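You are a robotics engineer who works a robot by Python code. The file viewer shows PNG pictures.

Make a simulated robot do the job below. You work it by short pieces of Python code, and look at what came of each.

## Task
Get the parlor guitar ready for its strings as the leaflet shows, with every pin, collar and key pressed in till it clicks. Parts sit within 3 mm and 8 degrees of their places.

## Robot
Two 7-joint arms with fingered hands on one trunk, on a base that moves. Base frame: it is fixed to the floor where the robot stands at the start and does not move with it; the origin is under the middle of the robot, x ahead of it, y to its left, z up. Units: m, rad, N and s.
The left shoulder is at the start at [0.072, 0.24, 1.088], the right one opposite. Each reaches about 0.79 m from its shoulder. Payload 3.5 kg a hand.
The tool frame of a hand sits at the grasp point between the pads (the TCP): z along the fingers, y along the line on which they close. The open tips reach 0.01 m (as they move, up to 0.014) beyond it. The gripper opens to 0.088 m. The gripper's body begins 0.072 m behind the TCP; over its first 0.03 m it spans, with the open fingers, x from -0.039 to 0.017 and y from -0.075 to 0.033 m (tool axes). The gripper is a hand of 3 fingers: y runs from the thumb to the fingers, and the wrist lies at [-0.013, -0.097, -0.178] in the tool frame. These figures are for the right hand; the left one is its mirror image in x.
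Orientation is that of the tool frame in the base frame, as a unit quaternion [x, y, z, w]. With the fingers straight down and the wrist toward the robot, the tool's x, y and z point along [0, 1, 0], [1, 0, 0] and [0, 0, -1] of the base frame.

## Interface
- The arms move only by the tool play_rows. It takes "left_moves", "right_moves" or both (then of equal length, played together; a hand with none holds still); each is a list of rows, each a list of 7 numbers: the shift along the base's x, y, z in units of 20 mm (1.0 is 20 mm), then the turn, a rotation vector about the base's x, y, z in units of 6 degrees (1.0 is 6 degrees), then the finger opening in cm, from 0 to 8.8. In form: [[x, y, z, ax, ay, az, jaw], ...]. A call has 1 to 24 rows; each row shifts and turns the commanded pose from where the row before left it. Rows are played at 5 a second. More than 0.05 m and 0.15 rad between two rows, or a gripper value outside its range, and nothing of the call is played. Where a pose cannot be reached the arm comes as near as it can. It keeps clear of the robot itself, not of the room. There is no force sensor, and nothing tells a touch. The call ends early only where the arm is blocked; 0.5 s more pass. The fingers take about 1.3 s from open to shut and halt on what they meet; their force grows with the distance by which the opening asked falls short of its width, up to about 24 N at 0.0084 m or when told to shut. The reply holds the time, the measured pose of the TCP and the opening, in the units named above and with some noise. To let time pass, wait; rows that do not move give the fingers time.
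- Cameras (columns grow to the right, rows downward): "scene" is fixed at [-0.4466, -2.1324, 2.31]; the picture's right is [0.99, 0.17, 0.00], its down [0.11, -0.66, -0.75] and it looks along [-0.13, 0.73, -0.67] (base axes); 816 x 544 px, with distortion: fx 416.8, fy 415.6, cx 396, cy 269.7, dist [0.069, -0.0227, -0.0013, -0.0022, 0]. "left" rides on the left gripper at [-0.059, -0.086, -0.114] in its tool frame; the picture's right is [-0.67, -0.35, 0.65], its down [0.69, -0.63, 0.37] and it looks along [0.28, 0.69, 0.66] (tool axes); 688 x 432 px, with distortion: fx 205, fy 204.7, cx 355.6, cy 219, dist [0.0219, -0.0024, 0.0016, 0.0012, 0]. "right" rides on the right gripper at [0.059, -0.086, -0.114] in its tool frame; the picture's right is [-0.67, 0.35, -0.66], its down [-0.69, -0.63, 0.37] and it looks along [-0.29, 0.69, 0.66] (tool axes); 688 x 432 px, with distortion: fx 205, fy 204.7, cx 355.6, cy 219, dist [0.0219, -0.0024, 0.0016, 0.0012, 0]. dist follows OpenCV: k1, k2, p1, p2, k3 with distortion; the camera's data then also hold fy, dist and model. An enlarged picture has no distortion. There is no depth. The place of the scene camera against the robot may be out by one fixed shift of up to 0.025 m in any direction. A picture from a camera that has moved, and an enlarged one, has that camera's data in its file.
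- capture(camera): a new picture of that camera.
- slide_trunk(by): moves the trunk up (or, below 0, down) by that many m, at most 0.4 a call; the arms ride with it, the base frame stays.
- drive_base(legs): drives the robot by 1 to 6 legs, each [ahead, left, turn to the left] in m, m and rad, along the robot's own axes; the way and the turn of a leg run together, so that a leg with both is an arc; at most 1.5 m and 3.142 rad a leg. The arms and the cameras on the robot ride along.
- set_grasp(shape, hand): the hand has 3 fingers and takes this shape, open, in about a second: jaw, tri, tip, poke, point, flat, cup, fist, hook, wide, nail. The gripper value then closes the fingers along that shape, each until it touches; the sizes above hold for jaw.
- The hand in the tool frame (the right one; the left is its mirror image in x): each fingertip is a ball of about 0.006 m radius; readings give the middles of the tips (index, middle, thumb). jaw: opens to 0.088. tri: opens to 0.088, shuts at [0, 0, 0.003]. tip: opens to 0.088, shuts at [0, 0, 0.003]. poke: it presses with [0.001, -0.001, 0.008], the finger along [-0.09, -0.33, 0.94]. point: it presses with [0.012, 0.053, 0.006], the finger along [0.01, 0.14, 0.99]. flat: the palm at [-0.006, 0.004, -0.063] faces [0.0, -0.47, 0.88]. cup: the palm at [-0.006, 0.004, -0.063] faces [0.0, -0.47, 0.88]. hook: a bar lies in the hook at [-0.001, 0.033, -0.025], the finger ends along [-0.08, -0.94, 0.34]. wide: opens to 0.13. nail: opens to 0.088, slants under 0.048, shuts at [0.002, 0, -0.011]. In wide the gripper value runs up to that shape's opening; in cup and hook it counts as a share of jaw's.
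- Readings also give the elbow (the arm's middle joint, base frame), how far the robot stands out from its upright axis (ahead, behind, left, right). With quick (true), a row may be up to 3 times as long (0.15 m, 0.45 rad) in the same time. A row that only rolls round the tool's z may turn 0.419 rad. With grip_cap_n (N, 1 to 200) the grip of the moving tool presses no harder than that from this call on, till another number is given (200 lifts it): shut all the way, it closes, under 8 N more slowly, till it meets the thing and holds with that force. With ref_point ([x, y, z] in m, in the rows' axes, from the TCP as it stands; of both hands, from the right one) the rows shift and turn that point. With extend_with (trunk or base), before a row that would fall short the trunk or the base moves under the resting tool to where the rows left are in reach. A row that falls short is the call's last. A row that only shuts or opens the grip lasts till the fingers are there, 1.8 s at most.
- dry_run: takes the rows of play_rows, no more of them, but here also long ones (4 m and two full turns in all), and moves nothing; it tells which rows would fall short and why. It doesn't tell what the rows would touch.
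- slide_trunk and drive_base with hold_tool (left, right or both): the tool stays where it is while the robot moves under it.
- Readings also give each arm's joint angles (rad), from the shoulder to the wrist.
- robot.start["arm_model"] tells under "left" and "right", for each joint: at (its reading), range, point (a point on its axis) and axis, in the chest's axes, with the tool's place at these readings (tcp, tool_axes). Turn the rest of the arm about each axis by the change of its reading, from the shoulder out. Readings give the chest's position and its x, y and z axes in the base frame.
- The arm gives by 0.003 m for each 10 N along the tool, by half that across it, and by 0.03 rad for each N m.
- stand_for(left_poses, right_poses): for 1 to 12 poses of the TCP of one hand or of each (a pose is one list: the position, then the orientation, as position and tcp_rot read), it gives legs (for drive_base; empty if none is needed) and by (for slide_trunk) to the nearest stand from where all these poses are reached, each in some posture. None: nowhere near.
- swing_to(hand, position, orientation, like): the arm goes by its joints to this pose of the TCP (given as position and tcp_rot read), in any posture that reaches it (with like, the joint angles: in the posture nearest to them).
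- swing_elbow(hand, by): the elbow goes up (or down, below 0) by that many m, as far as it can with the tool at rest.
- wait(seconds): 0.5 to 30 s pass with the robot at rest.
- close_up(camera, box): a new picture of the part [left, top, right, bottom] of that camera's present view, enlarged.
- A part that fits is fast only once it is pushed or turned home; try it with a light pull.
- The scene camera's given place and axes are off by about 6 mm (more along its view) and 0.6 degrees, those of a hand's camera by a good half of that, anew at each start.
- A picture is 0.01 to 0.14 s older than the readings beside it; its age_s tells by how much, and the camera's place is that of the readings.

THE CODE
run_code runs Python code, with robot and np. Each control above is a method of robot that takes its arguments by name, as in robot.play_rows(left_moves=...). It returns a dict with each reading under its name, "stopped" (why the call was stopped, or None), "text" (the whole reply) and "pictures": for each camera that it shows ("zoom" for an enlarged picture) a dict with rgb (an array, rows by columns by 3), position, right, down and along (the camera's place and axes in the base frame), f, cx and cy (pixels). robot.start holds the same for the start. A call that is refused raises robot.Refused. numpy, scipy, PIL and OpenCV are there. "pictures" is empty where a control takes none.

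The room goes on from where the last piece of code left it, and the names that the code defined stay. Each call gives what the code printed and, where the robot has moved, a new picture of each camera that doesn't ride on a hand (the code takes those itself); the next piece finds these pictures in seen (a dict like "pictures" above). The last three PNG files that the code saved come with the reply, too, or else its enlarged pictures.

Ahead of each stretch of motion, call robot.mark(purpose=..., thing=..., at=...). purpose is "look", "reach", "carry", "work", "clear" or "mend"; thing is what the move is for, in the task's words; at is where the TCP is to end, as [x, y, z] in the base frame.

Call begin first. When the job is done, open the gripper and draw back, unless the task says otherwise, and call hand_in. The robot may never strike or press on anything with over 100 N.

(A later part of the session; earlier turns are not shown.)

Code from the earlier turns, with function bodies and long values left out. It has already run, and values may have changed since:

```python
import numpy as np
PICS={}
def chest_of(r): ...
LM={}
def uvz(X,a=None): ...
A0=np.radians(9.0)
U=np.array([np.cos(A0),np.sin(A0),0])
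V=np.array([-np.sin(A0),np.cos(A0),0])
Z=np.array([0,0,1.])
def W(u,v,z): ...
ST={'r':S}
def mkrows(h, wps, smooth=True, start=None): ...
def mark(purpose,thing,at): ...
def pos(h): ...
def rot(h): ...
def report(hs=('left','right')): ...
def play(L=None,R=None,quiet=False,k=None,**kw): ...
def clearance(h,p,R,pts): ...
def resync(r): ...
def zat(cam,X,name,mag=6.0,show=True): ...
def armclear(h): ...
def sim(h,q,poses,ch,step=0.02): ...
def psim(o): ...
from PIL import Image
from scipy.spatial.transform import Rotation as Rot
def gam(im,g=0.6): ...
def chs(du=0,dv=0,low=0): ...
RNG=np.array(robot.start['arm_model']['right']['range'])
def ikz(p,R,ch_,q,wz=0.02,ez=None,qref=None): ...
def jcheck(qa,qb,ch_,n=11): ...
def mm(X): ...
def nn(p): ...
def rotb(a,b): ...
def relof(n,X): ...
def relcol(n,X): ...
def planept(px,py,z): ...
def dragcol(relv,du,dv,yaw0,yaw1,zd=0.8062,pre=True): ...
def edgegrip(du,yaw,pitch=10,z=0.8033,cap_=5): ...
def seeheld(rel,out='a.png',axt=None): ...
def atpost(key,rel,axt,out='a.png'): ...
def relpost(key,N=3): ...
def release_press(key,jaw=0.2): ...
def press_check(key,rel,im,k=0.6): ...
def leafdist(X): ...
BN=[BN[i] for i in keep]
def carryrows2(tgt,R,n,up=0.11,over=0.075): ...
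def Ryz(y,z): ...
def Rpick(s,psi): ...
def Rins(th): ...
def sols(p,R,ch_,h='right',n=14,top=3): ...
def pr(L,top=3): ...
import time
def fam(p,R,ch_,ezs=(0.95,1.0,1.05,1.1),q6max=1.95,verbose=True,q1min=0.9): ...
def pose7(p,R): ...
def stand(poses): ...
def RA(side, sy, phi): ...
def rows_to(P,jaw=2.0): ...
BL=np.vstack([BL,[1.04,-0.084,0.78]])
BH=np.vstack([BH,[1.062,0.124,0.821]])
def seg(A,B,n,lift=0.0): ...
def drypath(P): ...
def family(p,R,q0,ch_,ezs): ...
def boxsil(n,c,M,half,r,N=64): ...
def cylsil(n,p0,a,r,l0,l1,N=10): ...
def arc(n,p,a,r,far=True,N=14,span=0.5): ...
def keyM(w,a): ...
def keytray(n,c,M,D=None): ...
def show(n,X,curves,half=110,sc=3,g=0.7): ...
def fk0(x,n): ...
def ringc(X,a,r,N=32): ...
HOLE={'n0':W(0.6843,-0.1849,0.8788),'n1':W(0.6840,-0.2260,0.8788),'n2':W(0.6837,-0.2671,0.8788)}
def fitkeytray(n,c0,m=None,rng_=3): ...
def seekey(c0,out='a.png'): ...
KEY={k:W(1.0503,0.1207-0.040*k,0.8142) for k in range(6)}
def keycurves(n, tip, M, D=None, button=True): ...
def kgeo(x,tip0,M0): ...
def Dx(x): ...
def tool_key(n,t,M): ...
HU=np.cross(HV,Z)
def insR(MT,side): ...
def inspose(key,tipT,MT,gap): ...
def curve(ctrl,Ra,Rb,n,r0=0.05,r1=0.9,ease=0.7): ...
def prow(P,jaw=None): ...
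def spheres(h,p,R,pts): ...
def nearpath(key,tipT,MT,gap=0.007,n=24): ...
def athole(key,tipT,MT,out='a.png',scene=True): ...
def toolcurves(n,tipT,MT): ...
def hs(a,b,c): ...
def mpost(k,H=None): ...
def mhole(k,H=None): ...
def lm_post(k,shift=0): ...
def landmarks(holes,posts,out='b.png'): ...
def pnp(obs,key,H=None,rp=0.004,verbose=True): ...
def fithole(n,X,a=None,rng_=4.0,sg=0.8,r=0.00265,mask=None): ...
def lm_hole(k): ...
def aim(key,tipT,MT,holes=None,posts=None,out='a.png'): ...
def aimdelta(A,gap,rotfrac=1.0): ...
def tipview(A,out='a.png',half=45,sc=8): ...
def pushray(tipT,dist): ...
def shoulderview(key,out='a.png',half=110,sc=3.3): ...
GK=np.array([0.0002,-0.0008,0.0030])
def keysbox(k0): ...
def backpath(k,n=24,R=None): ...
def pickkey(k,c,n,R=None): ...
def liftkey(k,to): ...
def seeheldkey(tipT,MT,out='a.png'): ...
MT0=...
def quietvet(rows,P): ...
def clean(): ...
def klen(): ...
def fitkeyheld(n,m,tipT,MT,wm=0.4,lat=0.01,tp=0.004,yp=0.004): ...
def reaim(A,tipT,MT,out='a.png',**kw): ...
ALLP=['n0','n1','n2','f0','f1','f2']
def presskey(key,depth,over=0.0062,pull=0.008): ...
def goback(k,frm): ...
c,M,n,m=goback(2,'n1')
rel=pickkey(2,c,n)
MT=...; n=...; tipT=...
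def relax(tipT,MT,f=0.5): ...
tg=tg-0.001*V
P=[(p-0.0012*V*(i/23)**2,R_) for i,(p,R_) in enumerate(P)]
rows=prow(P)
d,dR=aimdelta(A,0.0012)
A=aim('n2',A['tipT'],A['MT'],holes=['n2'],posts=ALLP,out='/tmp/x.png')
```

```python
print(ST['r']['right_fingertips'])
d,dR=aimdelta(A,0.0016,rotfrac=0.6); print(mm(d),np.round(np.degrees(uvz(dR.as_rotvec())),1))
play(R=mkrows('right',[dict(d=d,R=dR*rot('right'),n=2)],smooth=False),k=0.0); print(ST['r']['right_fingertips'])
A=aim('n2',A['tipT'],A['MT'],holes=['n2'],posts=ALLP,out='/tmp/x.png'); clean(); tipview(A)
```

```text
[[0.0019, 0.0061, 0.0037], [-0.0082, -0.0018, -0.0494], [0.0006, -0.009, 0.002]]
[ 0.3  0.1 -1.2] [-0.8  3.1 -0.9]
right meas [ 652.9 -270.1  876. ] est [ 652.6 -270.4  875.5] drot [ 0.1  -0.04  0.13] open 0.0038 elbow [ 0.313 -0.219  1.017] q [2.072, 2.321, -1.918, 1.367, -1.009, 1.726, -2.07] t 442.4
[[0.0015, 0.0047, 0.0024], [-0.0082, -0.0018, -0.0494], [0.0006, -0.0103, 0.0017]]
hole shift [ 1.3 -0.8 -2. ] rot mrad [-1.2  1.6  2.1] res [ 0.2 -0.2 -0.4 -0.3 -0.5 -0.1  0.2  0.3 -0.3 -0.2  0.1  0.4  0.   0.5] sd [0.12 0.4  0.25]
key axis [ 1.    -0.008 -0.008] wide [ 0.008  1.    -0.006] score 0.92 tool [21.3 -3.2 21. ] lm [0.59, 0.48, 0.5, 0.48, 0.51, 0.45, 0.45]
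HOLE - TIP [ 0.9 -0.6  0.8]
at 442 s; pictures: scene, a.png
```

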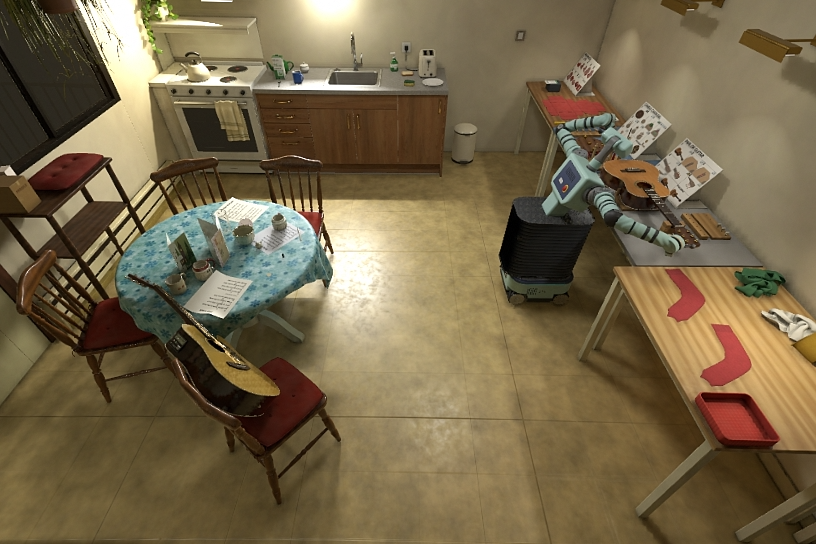

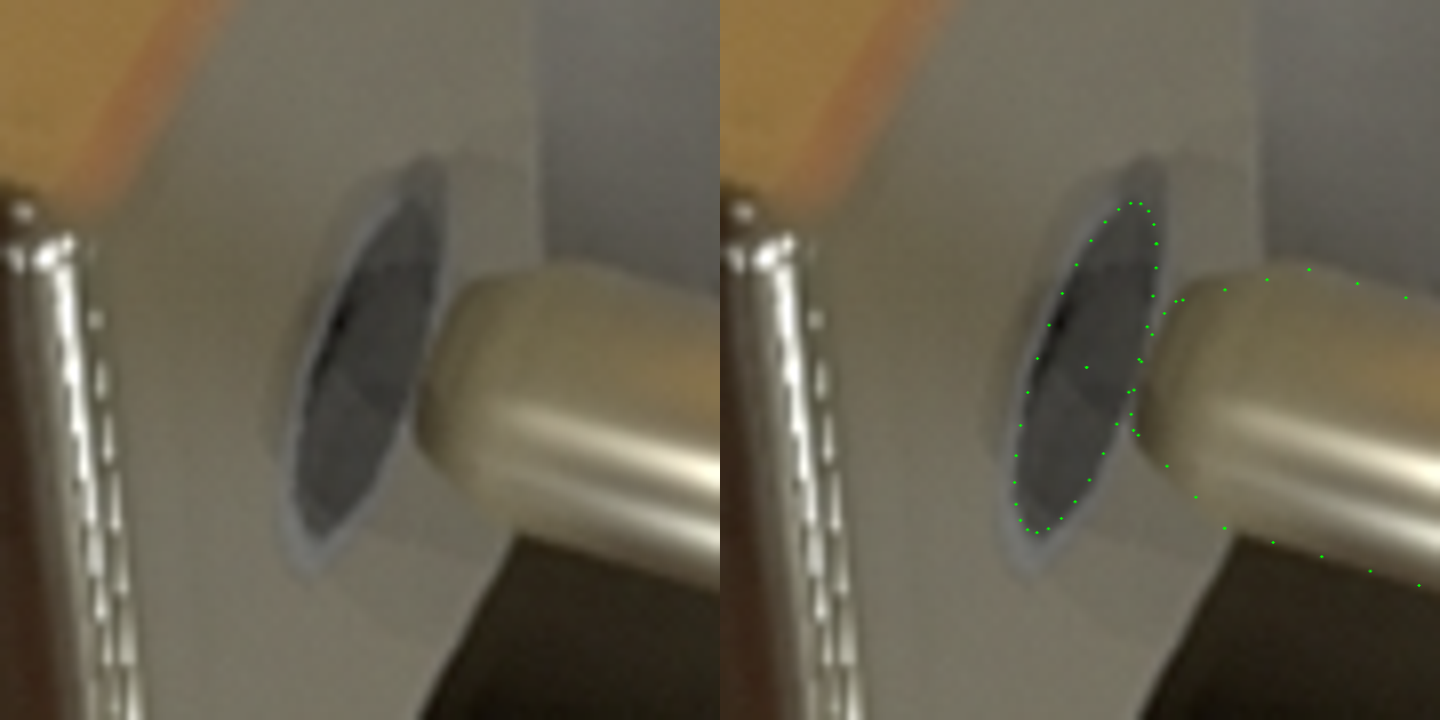

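```python
e=A['H']-A['t']; lat=e-(e@HU)*HU
mark('work','key',pos('right')+e+0.009*HU)
play(R=mkrows('right',[dict(d=0.9*lat,n=1),dict(d=0.0034*HU,n=2)],smooth=False),k=0.0)
A=aim('n2',A['tipT'],A['MT'],holes=[],posts=ALLP,out='/tmp/x.png'); clean(); tipview(A)
```

```text
right meas [ 655.5 -271.2  875.8] est [ 656.  -271.   876.3] drot [ 0.1  -0.04  0.13] open 0.0038 elbow [ 0.313 -0.219  1.018] q [2.072, 2.314, -1.918, 1.361, -1.005, 1.723, -2.068] t 443.2
hole shift [-0.   1.  -0.4] rot mrad [-0.6  0.1  0.7] res [-0.1 -0.  -0.2 -0.   0.4  0.1  0.1  0.1 -0.   0.  -0.1 -0.1] sd [0.32 0.7  0.31]
key axis [ 0.999  0.015 -0.04 ] wide [-0.015  1.     0.014] score 0.87 tool [20.7 -2.4 21.7] lm [0.48, 0.5, 0.47, 0.51, 0.44, 0.44]
HOLE - TIP [-1.5 -1.9  1.4]
at 443 s; pictures: scene, a.png
```

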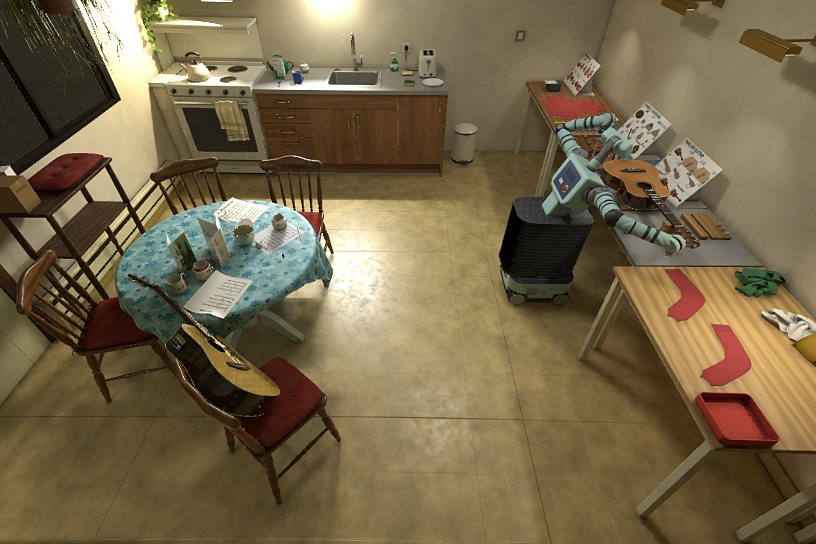

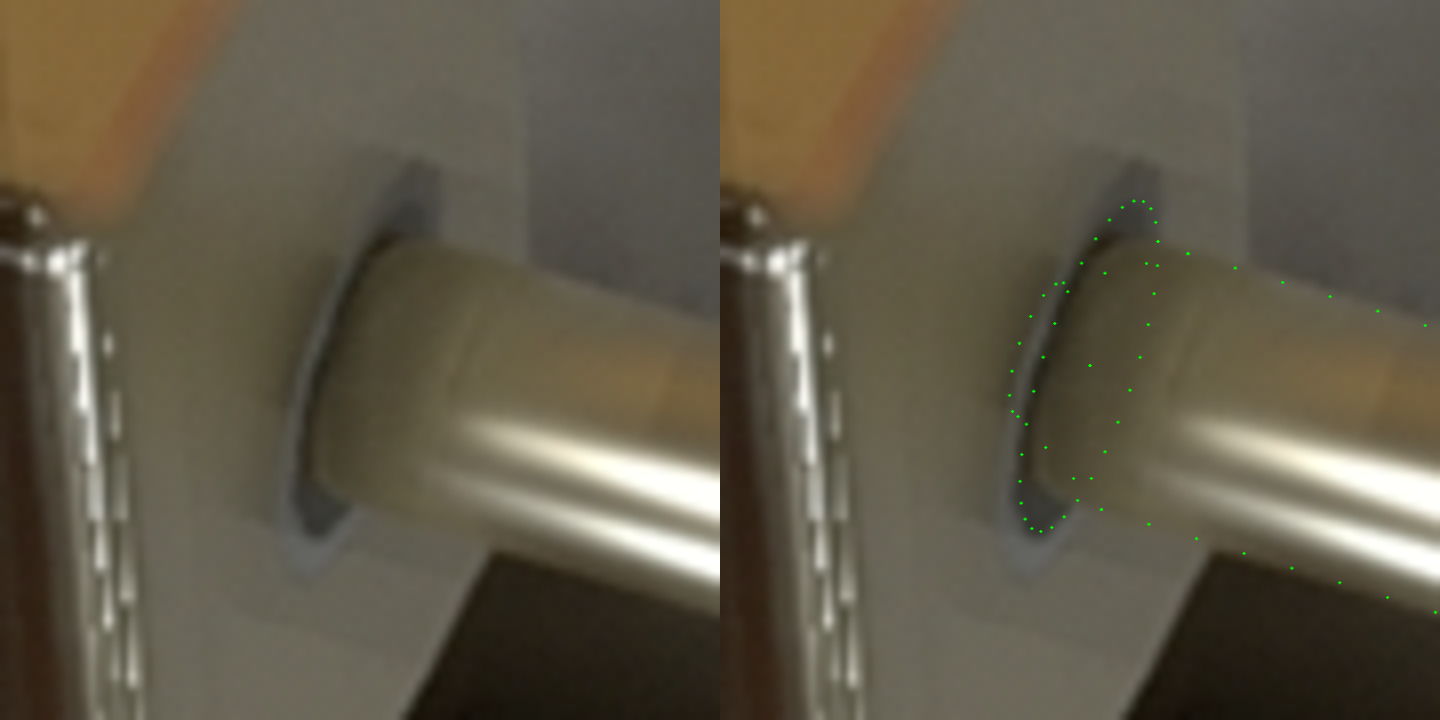

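```python
presskey('n2',0.0014,pull=0.0088)
```

```text
right meas [ 665.9 -271.6  876.4] est [ 669.9 -271.1  876.3] drot [0.16 0.29 0.1 ] open 0.0029 elbow [ 0.329 -0.222  1.02 ] q [2.073, 2.271, -1.93, 1.328, -0.984, 1.714, -2.065] t 444.6
[[0.0022, 0.0053, 0.0037], [-0.0082, -0.0018, -0.0494], [-0.0014, -0.0089, 0.0018]]
right meas [ 662.3 -271.   876.6] est [ 661.1 -271.1  876.3] drot [0.06 0.07 0.19] open 0.004 elbow [ 0.32 -0.22  1.02] q [2.065, 2.295, -1.92, 1.351, -0.99, 1.714, -2.066] t 445.7
[[0.001, 0.0063, 0.003], [-0.0082, -0.0018, -0.0494], [0.0023, -0.0102, 0.003]]
at 446 s; pictures: scene, a.png
```

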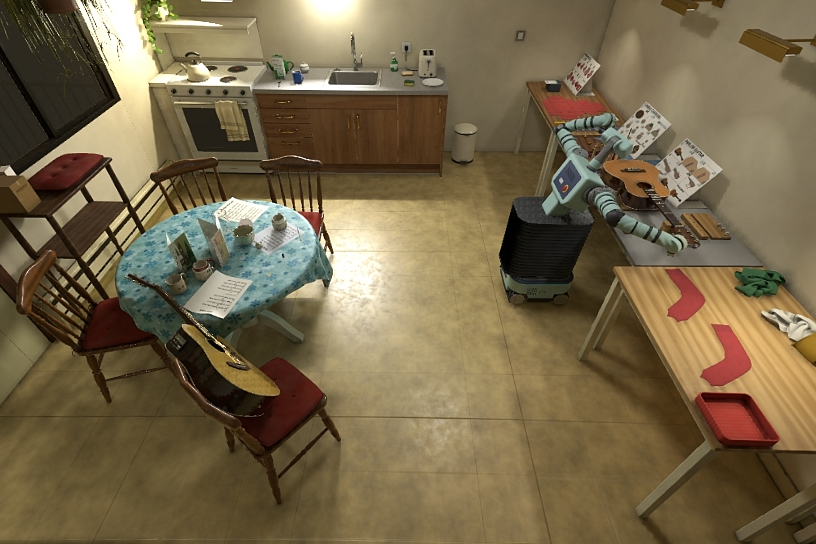

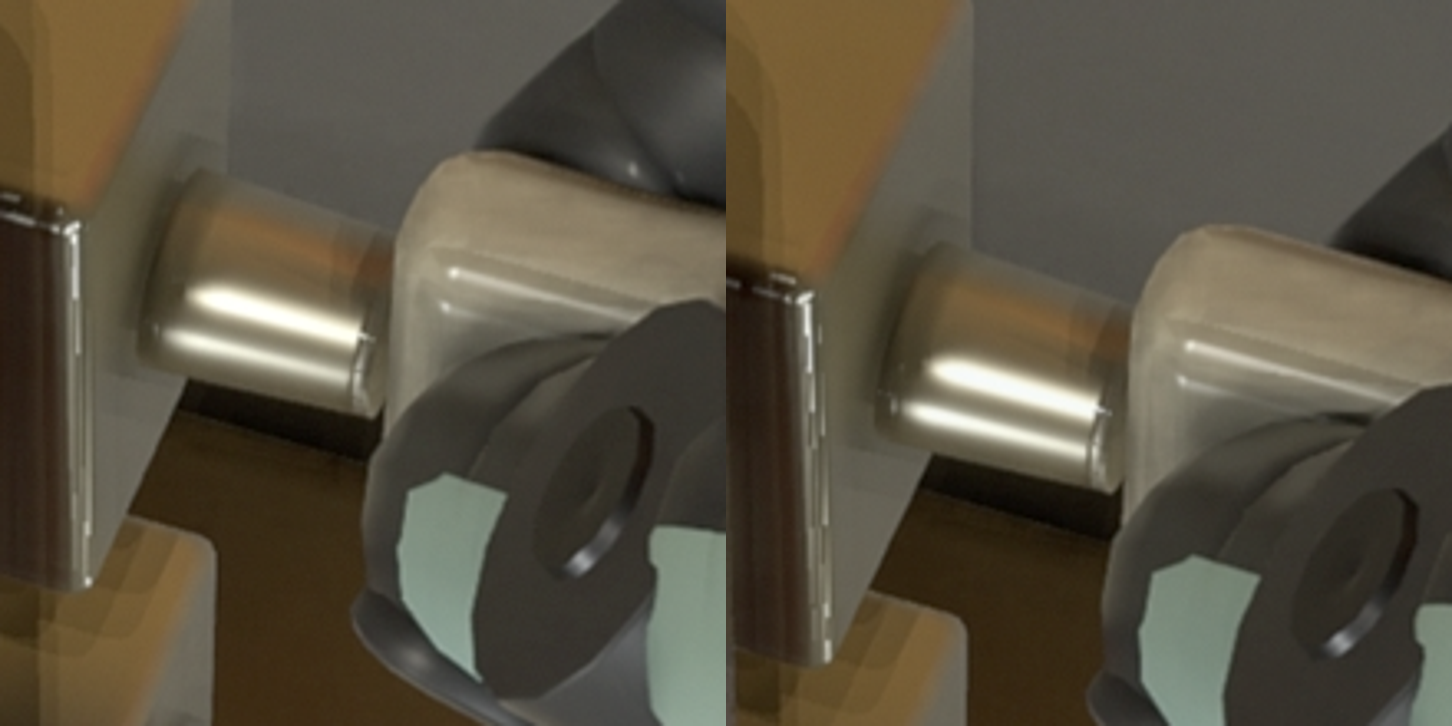

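```python
print({k:mm(LM[k]) for k in ('th0','th5')}); r=ST['r']; print([k for k in r.keys()]); print({k:r[k] for k in r if 'stand' in k or 'base' in k})
def best_el(p,R,q0,ch_,ezs):
    out=[]
    for ez in ezs:
        q,e,o=ikz(p,R,ch_,np.array(q0,float),ez=ez)
        if e>1e-3: continue
        cl,wn=clearance('right',o[0],o[1],o[2]); mg=np.minimum(q-RNG[:,0],RNG[:,1]-q).min(); out.append((min(cl/0.02,mg/0.2),cl,wn,mg,q,uvz(o[2][3])))
    return max(out,key=lambda a:a[0]) if out else None
def far_R(psi): return Rins(180+psi)
t0=time.time()
for du,dv in ((0,0),(0.02,0),(0.02,-0.04),(0.02,-0.08)):
  c2=chs(du,dv,0)
  for psi in (50,56):
    s=f'du {du} dv {dv} psi {psi}: '
    for k in (3,5):
        b=best_el(KEY[k]-Rpick(1,psi).apply(GK),Rpick(1,psi),[2.0,1.15,-1.7,1.0,2.75,-0.7,-1.8],c2,(0.985,1.0,1.015,1.03))
        s+=' | key%d '%k+('none' if b is None else '%.0f %s mg %.2f ez %.3f'%(b[1]*1000,b[2],b[3],b[5][2]))
    for k in ('f0','f2'):
        b=best_el(HOLE[k]+0.036*U+0.003*V,far_R(psi),[2.32,1.15,-2.3,1.15,2.5,-2.35,0.1],c2,(1.03,1.05,1.07))
        s+=' | %s '%k+('none' if b is None else '%.0f mg %.2f ez %.3f'%(b[1]*1000,b[3],b[5][2]))
    print(s)
print(time.time()-t0)
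```

```text
{'th0': array([928.6, 116.3, 807.6]), 'th5': array([927.9, -83.8, 807.8])}
['stopped', 'text', 'time_s', 'left_position', 'left_tcp_rot', 'left_opening', 'left_shape', 'left_fingertips', 'left_joint angles', 'left_elbow', 'right_position', 'right_tcp_rot', 'right_opening', 'right_shape', 'right_fingertips', 'right_joint angles', 'right_elbow', "right joints allow a turn about the tool's z of", 'trunk travel left (down, up)', 'robot x, y, heading', 'stands out', 'chest position', 'chest axes', 'pictures']
{'stands out': [0.45, 0.247, 0.595, 0.758]}
du 0 dv 0 psi 50:  | key3 6 fore/neck mg 0.01 ez 0.965 | key5 -6 fore/neck mg 0.04 ez 0.947 | f0 40 mg 0.16 ez 1.030 | f2 40 mg 0.01 ez 1.017
du 0 dv 0 psi 56:  | key3 -8 fore/neck mg 0.01 ez 0.959 | key5 -31 fore/head mg 0.01 ez 0.937 | f0 40 mg 0.28 ez 1.050 | f2 40 mg 0.36 ez 1.030
du 0.02 dv 0 psi 50:  | key3 8 fore/head mg 0.01 ez 0.977 | key5 -15 fore/head mg 0.01 ez 0.951 | f0 40 mg 0.15 ez 1.050 | f2 40 mg 0.38 ez 1.030
du 0.02 dv 0 psi 56:  | key3 -6 fore/head mg 0.01 ez 0.969 | key5 -28 fore/head mg 0.01 ez 0.943 | f0 40 mg 0.25 ez 1.050 | f2 40 mg 0.40 ez 1.030
du 0.02 dv -0.04 psi 50:  | key3 5 fore/head mg 0.07 ez 0.985 | key5 -9 fore/head mg 0.01 ez 0.963 | f0 39 mg 0.05 ez 1.070 | f2 40 mg 0.24 ez 1.050
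du 0.02 dv -0.04 psi 56:  | key3 -7 fore/head mg 0.01 ez 0.982 | key5 -22 fore/head mg 0.01 ez 0.956 | f0 40 mg 0.16 ez 1.070 | f2 40 mg 0.39 ez 1.050
du 0.02 dv -0.08 psi 50:  | key3 11 fore/head mg 0.04 ez 0.999 | key5 -2 fore/head mg 0.01 ez 0.977 | f0 none | f2 40 mg 0.16 ez 1.050
du 0.02 dv -0.08 psi 56:  | key3 -1 fore/head mg 0.01 ez 0.994 | key5 -15 fore/head mg 0.01 ez 0.969 | f0 39 mg 0.03 ez 1.070 | f2 40 mg 0.25 ez 1.050
13.242892980575562
at 446 s; pictures: none, as the robot has not moved
```

```python
i=BN.index('trays'); BL[i]=[0.973,-0.098,0.78]; BH[i]=[1.069,0.14,0.797]
BN.append('pintray'); BL=np.vstack([BL,[0.907,-0.105,0.78]]); BH=np.vstack([BH,[0.95,0.138,0.808]])
keysbox(4)
def Rpk(psi,yaw): return Rot.from_rotvec(np.radians(yaw)*Z)*Rpick(1,psi)
t0=time.time()
def line(c2,R,q0,ks=(3,4,5)):
    s=''
    for k in ks:
        i=BN.index('keys'); BH[i][2]=0.79
        b=best_el(KEY[k]-R.apply(GK),R,q0,c2,(0.985,1.0,1.015,1.03))
        s+=' | key%d '%k+('none' if b is None else '%.0f %s mg %.2f ez %.3f q5 %.2f q6 %.2f'%(b[1]*1000,b[2],b[3],b[5][2],b[4][4],b[4][5]))
    return s
for du,dv,low in ((0.02,0,0),(0.02,-0.04,0),(0.02,-0.04,-0.03)):
    c2=chs(du,dv,low)
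    print(du,dv,low,'q6>0',line(c2,Rpk(52,0),[2.1,1.1,-1.9,1.0,-0.4,0.7,0.7],(3,5)))
    for yaw in (-15,-30):
        print(du,dv,low,'q6<0 yaw',yaw,line(c2,Rpk(52,yaw),[2.1,1.15,-1.8,1.1,2.5,-0.6,-1.2],(3,5)))
print(time.time()-t0)
```

```text
0.02 0 0 q6>0  | key3 14 cam/pintray mg 0.57 ez 1.015 q5 -0.09 q6 0.69 | key5 13 fore/head mg 0.18 ez 1.011 q5 0.26 q6 1.06
0.02 0 0 q6<0 yaw -15  | key3 17 cam/pintray mg 0.26 ez 1.015 q5 2.61 q6 -0.28 | key5 1 fore/head mg 0.01 ez 0.993 q5 2.85 q6 -0.52
0.02 0 0 q6<0 yaw -30  | key3 21 cam/pintray mg 0.78 ez 1.015 q5 1.16 q6 -0.36 | key5 21 cam/pintray mg 0.53 ez 1.030 q5 2.13 q6 -0.15
0.02 -0.04 0 q6>0  | key3 14 cam/pintray mg 0.64 ez 1.015 q5 -0.18 q6 0.56 | key5 22 fore/head mg 0.17 ez 1.030 q5 0.32 q6 0.89
0.02 -0.04 0 q6<0 yaw -15  | key3 17 cam/pintray mg 0.70 ez 1.015 q5 2.16 q6 -0.24 | key5 5 fore/head mg 0.18 ez 1.000 q5 2.69 q6 -0.40
0.02 -0.04 0 q6<0 yaw -30  | key3 21 cam/pintray mg 0.79 ez 1.015 q5 1.04 q6 -0.44 | key5 21 cam/pintray mg 0.58 ez 1.030 q5 1.41 q6 -0.20
0.02 -0.04 -0.03 q6>0  | key3 14 cam/pintray mg 0.60 ez 1.030 q5 0.00 q6 0.60 | key5 21 fore/head mg 0.23 ez 1.028 q5 0.34 q6 0.95
0.02 -0.04 -0.03 q6<0 yaw -15  | key3 17 cam/pintray mg 0.38 ez 1.030 q5 2.48 q6 -0.19 | key5 5 fore/head mg 0.22 ez 1.000 q5 2.64 q6 -0.43
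0.02 -0.04 -0.03 q6<0 yaw -30  | key3 21 cam/pintray mg 0.80 ez 1.030 q5 0.94 q6 -0.37 | key5 21 cam/pintray mg 0.76 ez 1.030 q5 1.42 q6 -0.20
8.410866498947144
at 446 s; pictures: none, as the robot has not moved
```

```python
i=BN.index('keys'); BH[i][2]=0.822; keysbox(3)
p0=pos('right'); p1=p0-0.012*U-0.026*V+0.001*Z
mark('clear','key',p1+0.13*Z)
rows=mkrows('right',[dict(d=0*Z,jaw=2.0,n=1),dict(p=p0+0.4*(p1-p0),n=1),dict(p=p1,n=1),dict(d=0.025*Z-0.008*U-0.005*V,n=1),dict(d=0.045*Z-0.002*U,n=1),dict(d=0.04*Z,n=1),dict(d=0.02*Z,n=1)],smooth=False)
r=play(R=rows); print(r['stopped'],armclear('right'),armclear('left'))
n=nn('r'); zat('right',HOLE['n1']-0.015*HU,n,mag=4,show=False); Image.fromarray(gam(PICS[n]['rgb'],0.8)).save('b.png'); print(n)
x,y,hd=ST['r']['robot x, y, heading']; print(x,y,hd,A0)
dw=0.017*U-0.025*V; leg=[float(dw[0]*np.cos(hd)+dw[1]*np.sin(hd)),float(-dw[0]*np.sin(hd)+dw[1]*np.cos(hd)),0.0]; print(leg)
m=nn('s'); zat('scene',W(0.45,0.1,0.72),m,mag=6,show=False); Image.fromarray(gam(PICS[m]['rgb'],0.6)).resize((1224,816),Image.LANCZOS).save('a.png')
```

```text
right meas [ 638.8 -299.3 1006.3] est [ 639.1 -302.1 1007.3] drot [-0.01  0.11  0.37] open 0.0205 elbow [ 0.338 -0.216  1.044] q [1.901, 2.229, -1.447, 1.028, -1.346, 2.279, -2.206] t 448.3
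None (np.float64(0.08235042667428241), 'pip/head') (np.float64(0.0626024726102386), 'thumb/candle')
r629
0.1733 0.3287 0.155 0.15707963267948966
[0.017051954018112207, -0.02496459220905055, 0.0]
at 448 s; pictures: scene, b.png, a.png
```

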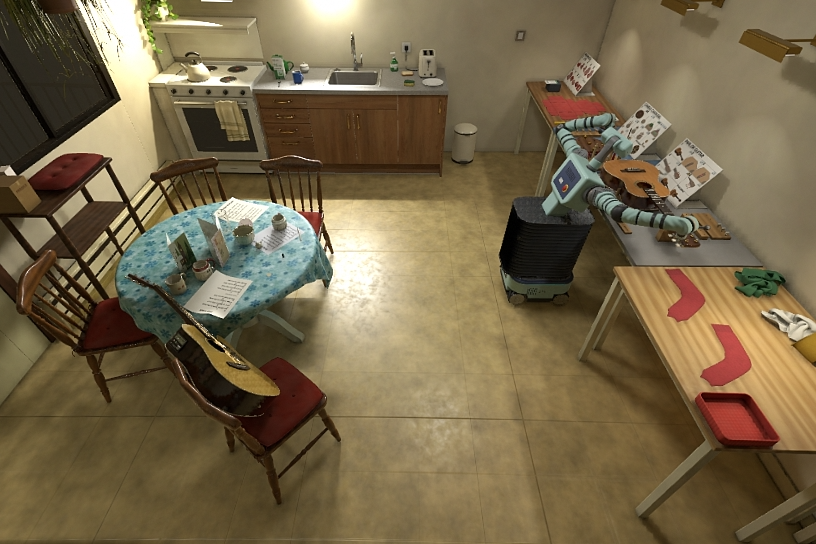

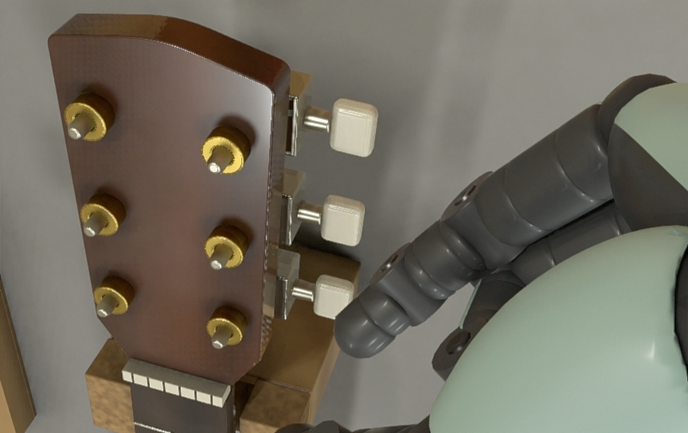

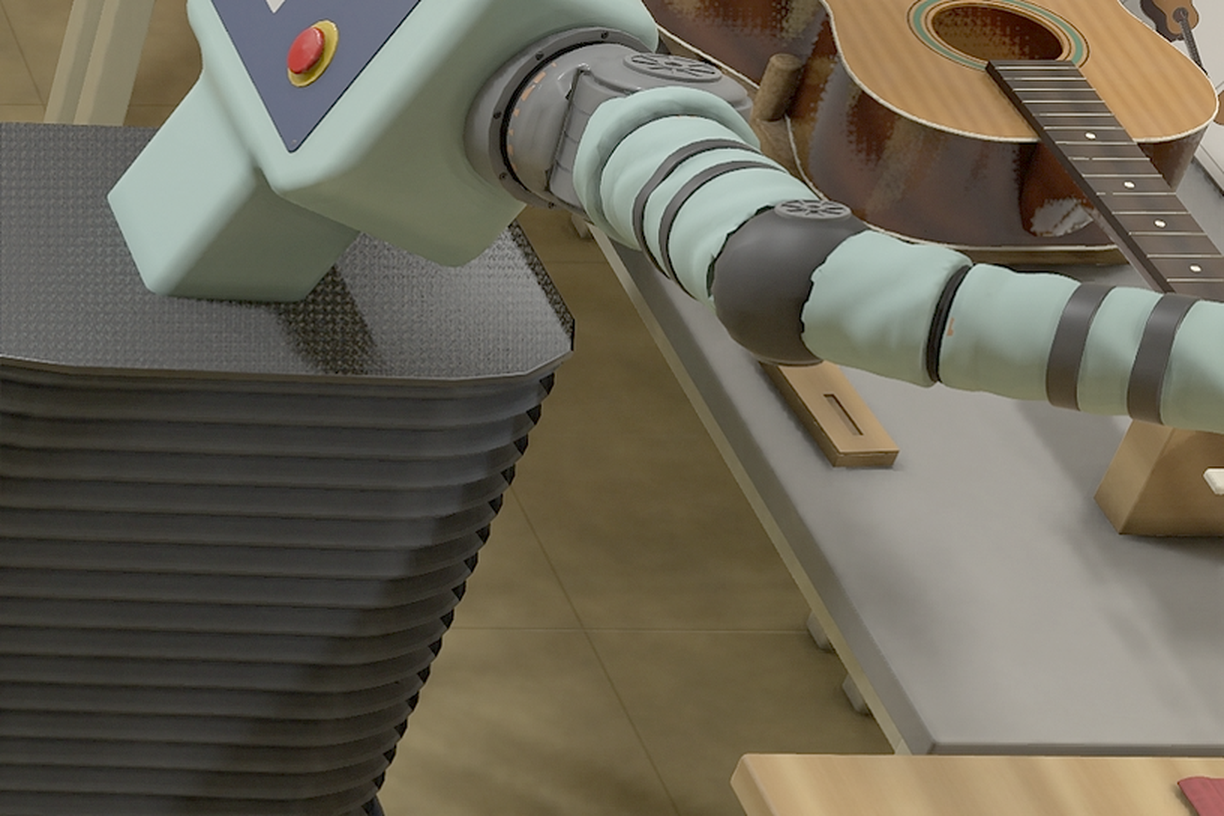

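```python
PSI=52; RP=Rpick(1,PSI); MT0=RP.inv().as_matrix()@keyM(U,-Z)
hov=KEY[3]-RP.apply(GK)+0.05*Z-0.015*U
mark('reach','key',hov)
r=robot.drive_base(legs=[leg]); print(r['stopped'],r['robot x, y, heading'],mm(np.array(r['chest position']))); resync(r); report(['left','right']); print(armclear('left'))
ch=chest_of(ST['r'])
Lp=family(KEY[3]-RP.apply(GK),RP,[2.1,1.1,-1.9,1.0,-0.4,0.7,0.7],ch,(0.995,1.01,1.025)); pr(Lp,9)
L=family(hov,RP,[2.2,1.15,-1.9,1.0,-0.4,0.7,0.7],ch,(1.03,1.045,1.055)); pr(L,9)
for x in L: psim(sim('right',x[3],[(KEY[3]-RP.apply(GK),RP)],ch))
jcheck(np.array(ST['r']['right_joint angles']),L[1][3],ch)
```

```text
None [0.1956, 0.3103, 0.162] [337.1 276.2 954.6]
left meas [630.4 582.6 976.3] est [630.4 582.6 976.3] drot [0. 0. 0.] open 0.0163 elbow [0.344 0.8   1.029] q [2.278, 2.239, -1.204, 2.285, 2.709, -1.578, 0.4] t 449.7
right meas [ 656.  -324.6 1007.8] est [ 656.  -324.6 1007.8] drot [0. 0. 0.] open 0.0205 elbow [ 0.354 -0.243  1.046] q [1.902, 2.229, -1.45, 1.028, -1.342, 2.279, -2.21] t 449.7
(np.float64(0.05603649494504803), 'fore/candle')
   clr    9 fore/head    mg 0.85 q [ 1.93  1.18 -1.72  1.07 -0.44  0.63  0.69] el [ 0.64 -0.14  1.  ]
   clr   14 cam/pintray  mg 0.66 q [ 2.03  1.16 -1.9   1.07 -0.21  0.62  0.56] el [ 0.64 -0.13  1.01]
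   clr   14 cam/pintray  mg 0.47 q [ 2.12  1.13 -2.1   1.06  0.04  0.62  0.41] el [ 0.64 -0.12  1.02]
   clr   47 fore/head    mg 0.75 q [ 2.09  1.26 -1.82  1.17 -0.47  0.64  0.8 ] el [ 0.62 -0.15  1.03]
   clr   55 fore/head    mg 0.57 q [ 2.18  1.24 -2.    1.17 -0.26  0.62  0.67] el [ 0.62 -0.14  1.04]
   clr   61 fore/head    mg 0.45 q [ 2.25  1.21 -2.12  1.17 -0.11  0.62  0.58] el [ 0.62 -0.13  1.05]
  err   0.0 clr   10 fore/head      margin 0.77 minq6 0.63 q [ 1.94  1.18 -1.74  1.07 -0.41  0.63  0.68] elbow [ 0.64 -0.14  1.  ]
  err   0.0 clr   14 cam/pintray    margin 0.60 minq6 0.61 q [ 2.03  1.16 -1.91  1.07 -0.2   0.62  0.56] elbow [ 0.64 -0.13  1.01]
  err   0.0 clr   14 cam/pintray    margin 0.48 minq6 0.62 q [ 2.08  1.15 -2.02  1.06 -0.05  0.62  0.47] elbow [ 0.64 -0.13  1.02]
0.0 [ 654. -326. 1009.] [ 0.63  0.77 -0.09] elbow [ 358. -244. 1045.] 77 pip/head
0.1 [ 708. -313.  988.] [ 0.69  0.71 -0.1 ] elbow [ 387. -247. 1041.] 35 pip/head
0.2 [ 762. -295.  971.] [ 0.76  0.64 -0.11] elbow [ 417. -248. 1039.] 13 pip/head
0.3 [ 813. -271.  955.] [ 0.82  0.56 -0.13] elbow [ 447. -245. 1037.] -9 mcp/head
0.4 [ 860. -242.  940.] [ 0.87  0.47 -0.16] elbow [ 477. -239. 1036.] 8 mcp/head
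0.5 [ 903. -209.  927.] [ 0.91  0.37 -0.2 ] elbow [ 505. -230. 1036.] 47 mcp/head
0.6 [ 941. -171.  914.] [ 0.93  0.27 -0.26] elbow [ 532. -217. 1036.] 69 fore/head
0.7 [ 972. -131.  902.] [ 0.92  0.18 -0.34] elbow [ 558. -202. 1037.] 60 fore/head
0.8 [998. -88. 890.] [ 0.9   0.1  -0.42] elbow [ 582. -184. 1039.] 57 fore/head
0.9 [1018.  -43.  878.] [ 0.85  0.04 -0.52] elbow [ 604. -163. 1042.] 56 fore/head
1.0 [1033.    1.  866.] [ 0.79 -0.   -0.62] elbow [ 623. -141. 1045.] 55 fore/head
at 450 s; pictures: scene
```

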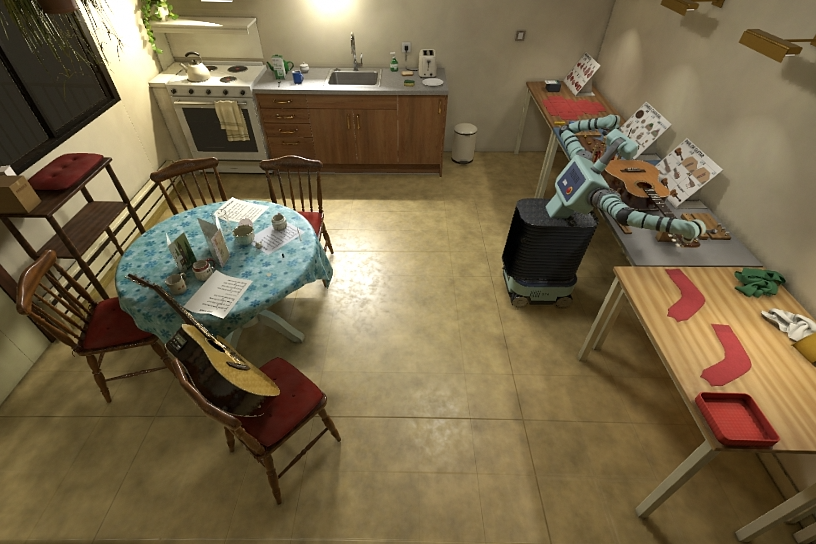

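```python
p0=pos('right')
ctrl=[p0,p0+0.10*U+0.03*Z+0.03*V,W(0.90,-0.12,1.03),hov+0.08*Z-0.03*U,hov]
P=curve(ctrl,rot('right'),RP,19,0.0,0.9,ease=0.65); rows=prow(P,2.0)
if quietvet(rows,P):
    r=play(R=rows); print(r['stopped'],armclear('right'))
    ez=ST['r']['right_elbow'][2]
    r=robot.swing_elbow(hand='right',by=float(1.052-ez)); ST['r']=r; report(['right']); print(r['stopped'],armclear('right'))
    psim(sim('right',np.array(ST['r']['right_joint angles']),[(KEY[3]-RP.apply(GK),RP)],chest_of(ST['r'])))
    c,M,n,m=seekey(KEY[3])
```

```text
min clr (np.float64(0.03253061391369902), 'fore/head') min margin 0.35 max err 0.2 step 38.6 6.9
  err   0.0 clr   33 fore/head      margin 1.05 minq6 0.70 q [ 1.91  1.27 -1.51  1.17 -0.81  0.7   0.97] elbow [ 0.62 -0.16  1.  ]
every row is in reach
right meas [1033.8    2.8  864.4] est [1033.1    1.5  866.2] drot [ 0.04 -0.    0.34] open 0.0205 elbow [ 0.62  -0.161  1.   ] q [1.899, 1.279, -1.477, 1.189, -0.831, 0.705, 0.984] t 454.1
None (np.float64(0.032143557212580776), 'fore/head')
right meas [1033.9    2.5  864.5] est [1033.6    2.4  864.9] drot [-0.05 -0.1  -0.06] open 0.0205 elbow [ 0.619 -0.137  1.052] q [2.208, 1.23, -2.053, 1.176, -0.176, 0.618, 0.611] t 455.3
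None (np.float64(0.059189040901932985), 'fore/head')
  err   0.0 clr   14 cam/pintray    margin 0.54 minq6 0.61 q [ 2.05  1.15 -1.96  1.06 -0.12  0.62  0.5 ] elbow [ 0.64 -0.13  1.02]
key [1050.4    1.3  811.9] yaw 0.6 score 0.76 tool [30.8 -1.3 45.6] pic tcp [1033.4    2.7  864.2]
at 455 s; pictures: scene, a.png
```

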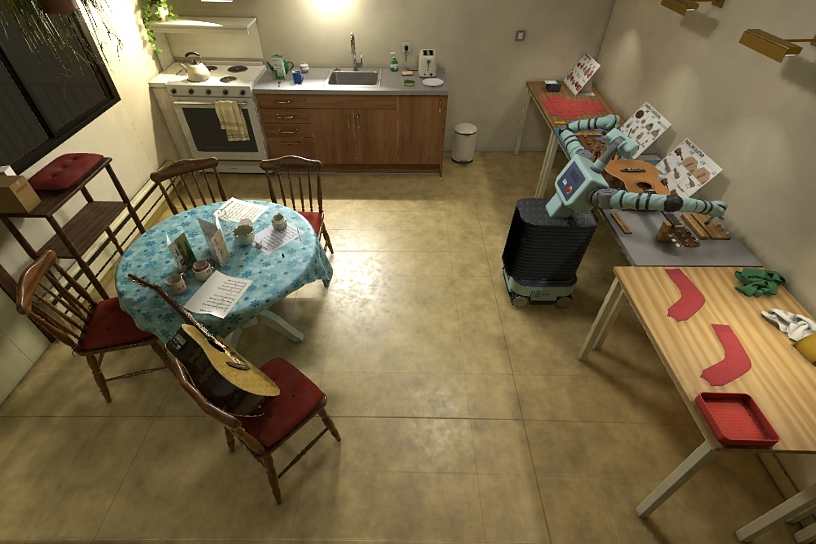

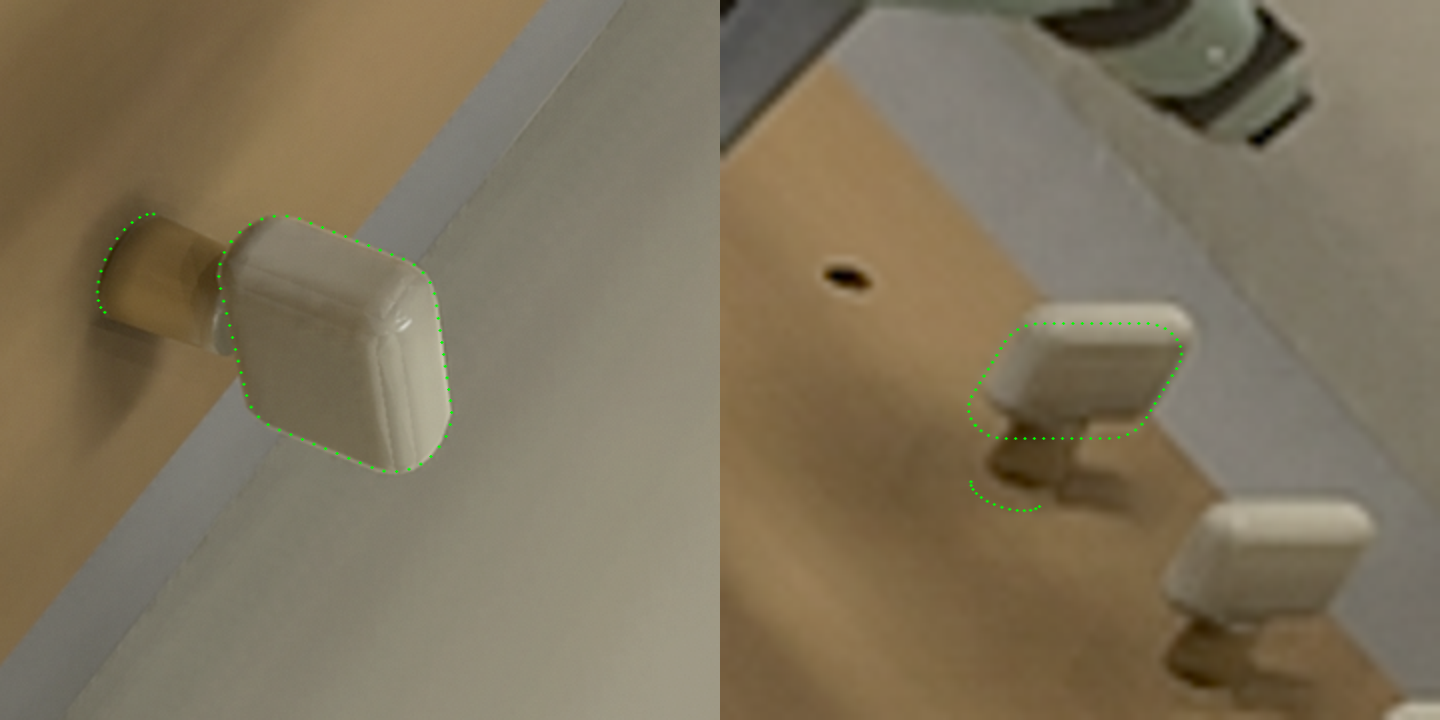

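```python
rel=pickkey(3,c,n)
if np.abs(rel-GK).max()<0.0028:
    liftkey(3,'f2')
    tip0=np.array([0.0003,-0.0005,0.0035])+0.026*MT0[:,2]
    tipT,MT,n,m=seeheldkey(tip0,MT0)
```

```text
[ 14.8  -0.4 -50.3] [ 14.5  -0.9 -48.7]
right meas [1046.7    2.8  816.3] est [1048.2    1.8  815.4] drot [-0.11  0.16 -0.13] open 0.0205 elbow [ 0.637 -0.132  1.019] q [2.051, 1.166, -1.96, 1.086, -0.133, 0.602, 0.522] t 456.2
(np.float64(0.01658156347963326), 'cam/pintray')
key [1051.5    2.7  813.9] yaw 0.6 score 0.87 tool [-0.1 -1.3  4.4] pic tcp [1048.1    4.   816.6]
right meas [1046.6    2.8  816.6] est [1048.     1.9  815.5] drot [ 0.06  0.13 -0.17] open 0.0004 elbow [ 0.637 -0.132  1.019] q [2.051, 1.166, -1.96, 1.086, -0.133, 0.602, 0.524] t 457.9
[[0.0025, 0.0068, 0.0047], [-0.0067, -0.0037, -0.0446], [-0.0003, -0.0087, 0.003]] 0.0004
right meas [1046.1    1.7  845.7] est [1047.9    2.   845.6] drot [-0.05  0.13 -0.2 ] open 0.0004 elbow [ 0.631 -0.128  1.037] q [2.131, 1.178, -2.004, 1.086, -0.175, 0.639, 0.581] t 459.4
[[0.0001, 0.0076, 0.0044], [-0.0068, -0.0037, -0.0481], [-0.0003, -0.0087, 0.003]] 0.0004
r635 tip [1050.7    0.6  819.5] axis [-0.01  -0.096 -0.995] wide [ 1.    -0.026 -0.007] score 1.29 tool [19.9 -2.1 19.1] scene shift [ 0.1 -0.  -0. ] pic tcp [1048.     2.7  846.9]
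at 459 s; pictures: scene, b.png, a.png
```

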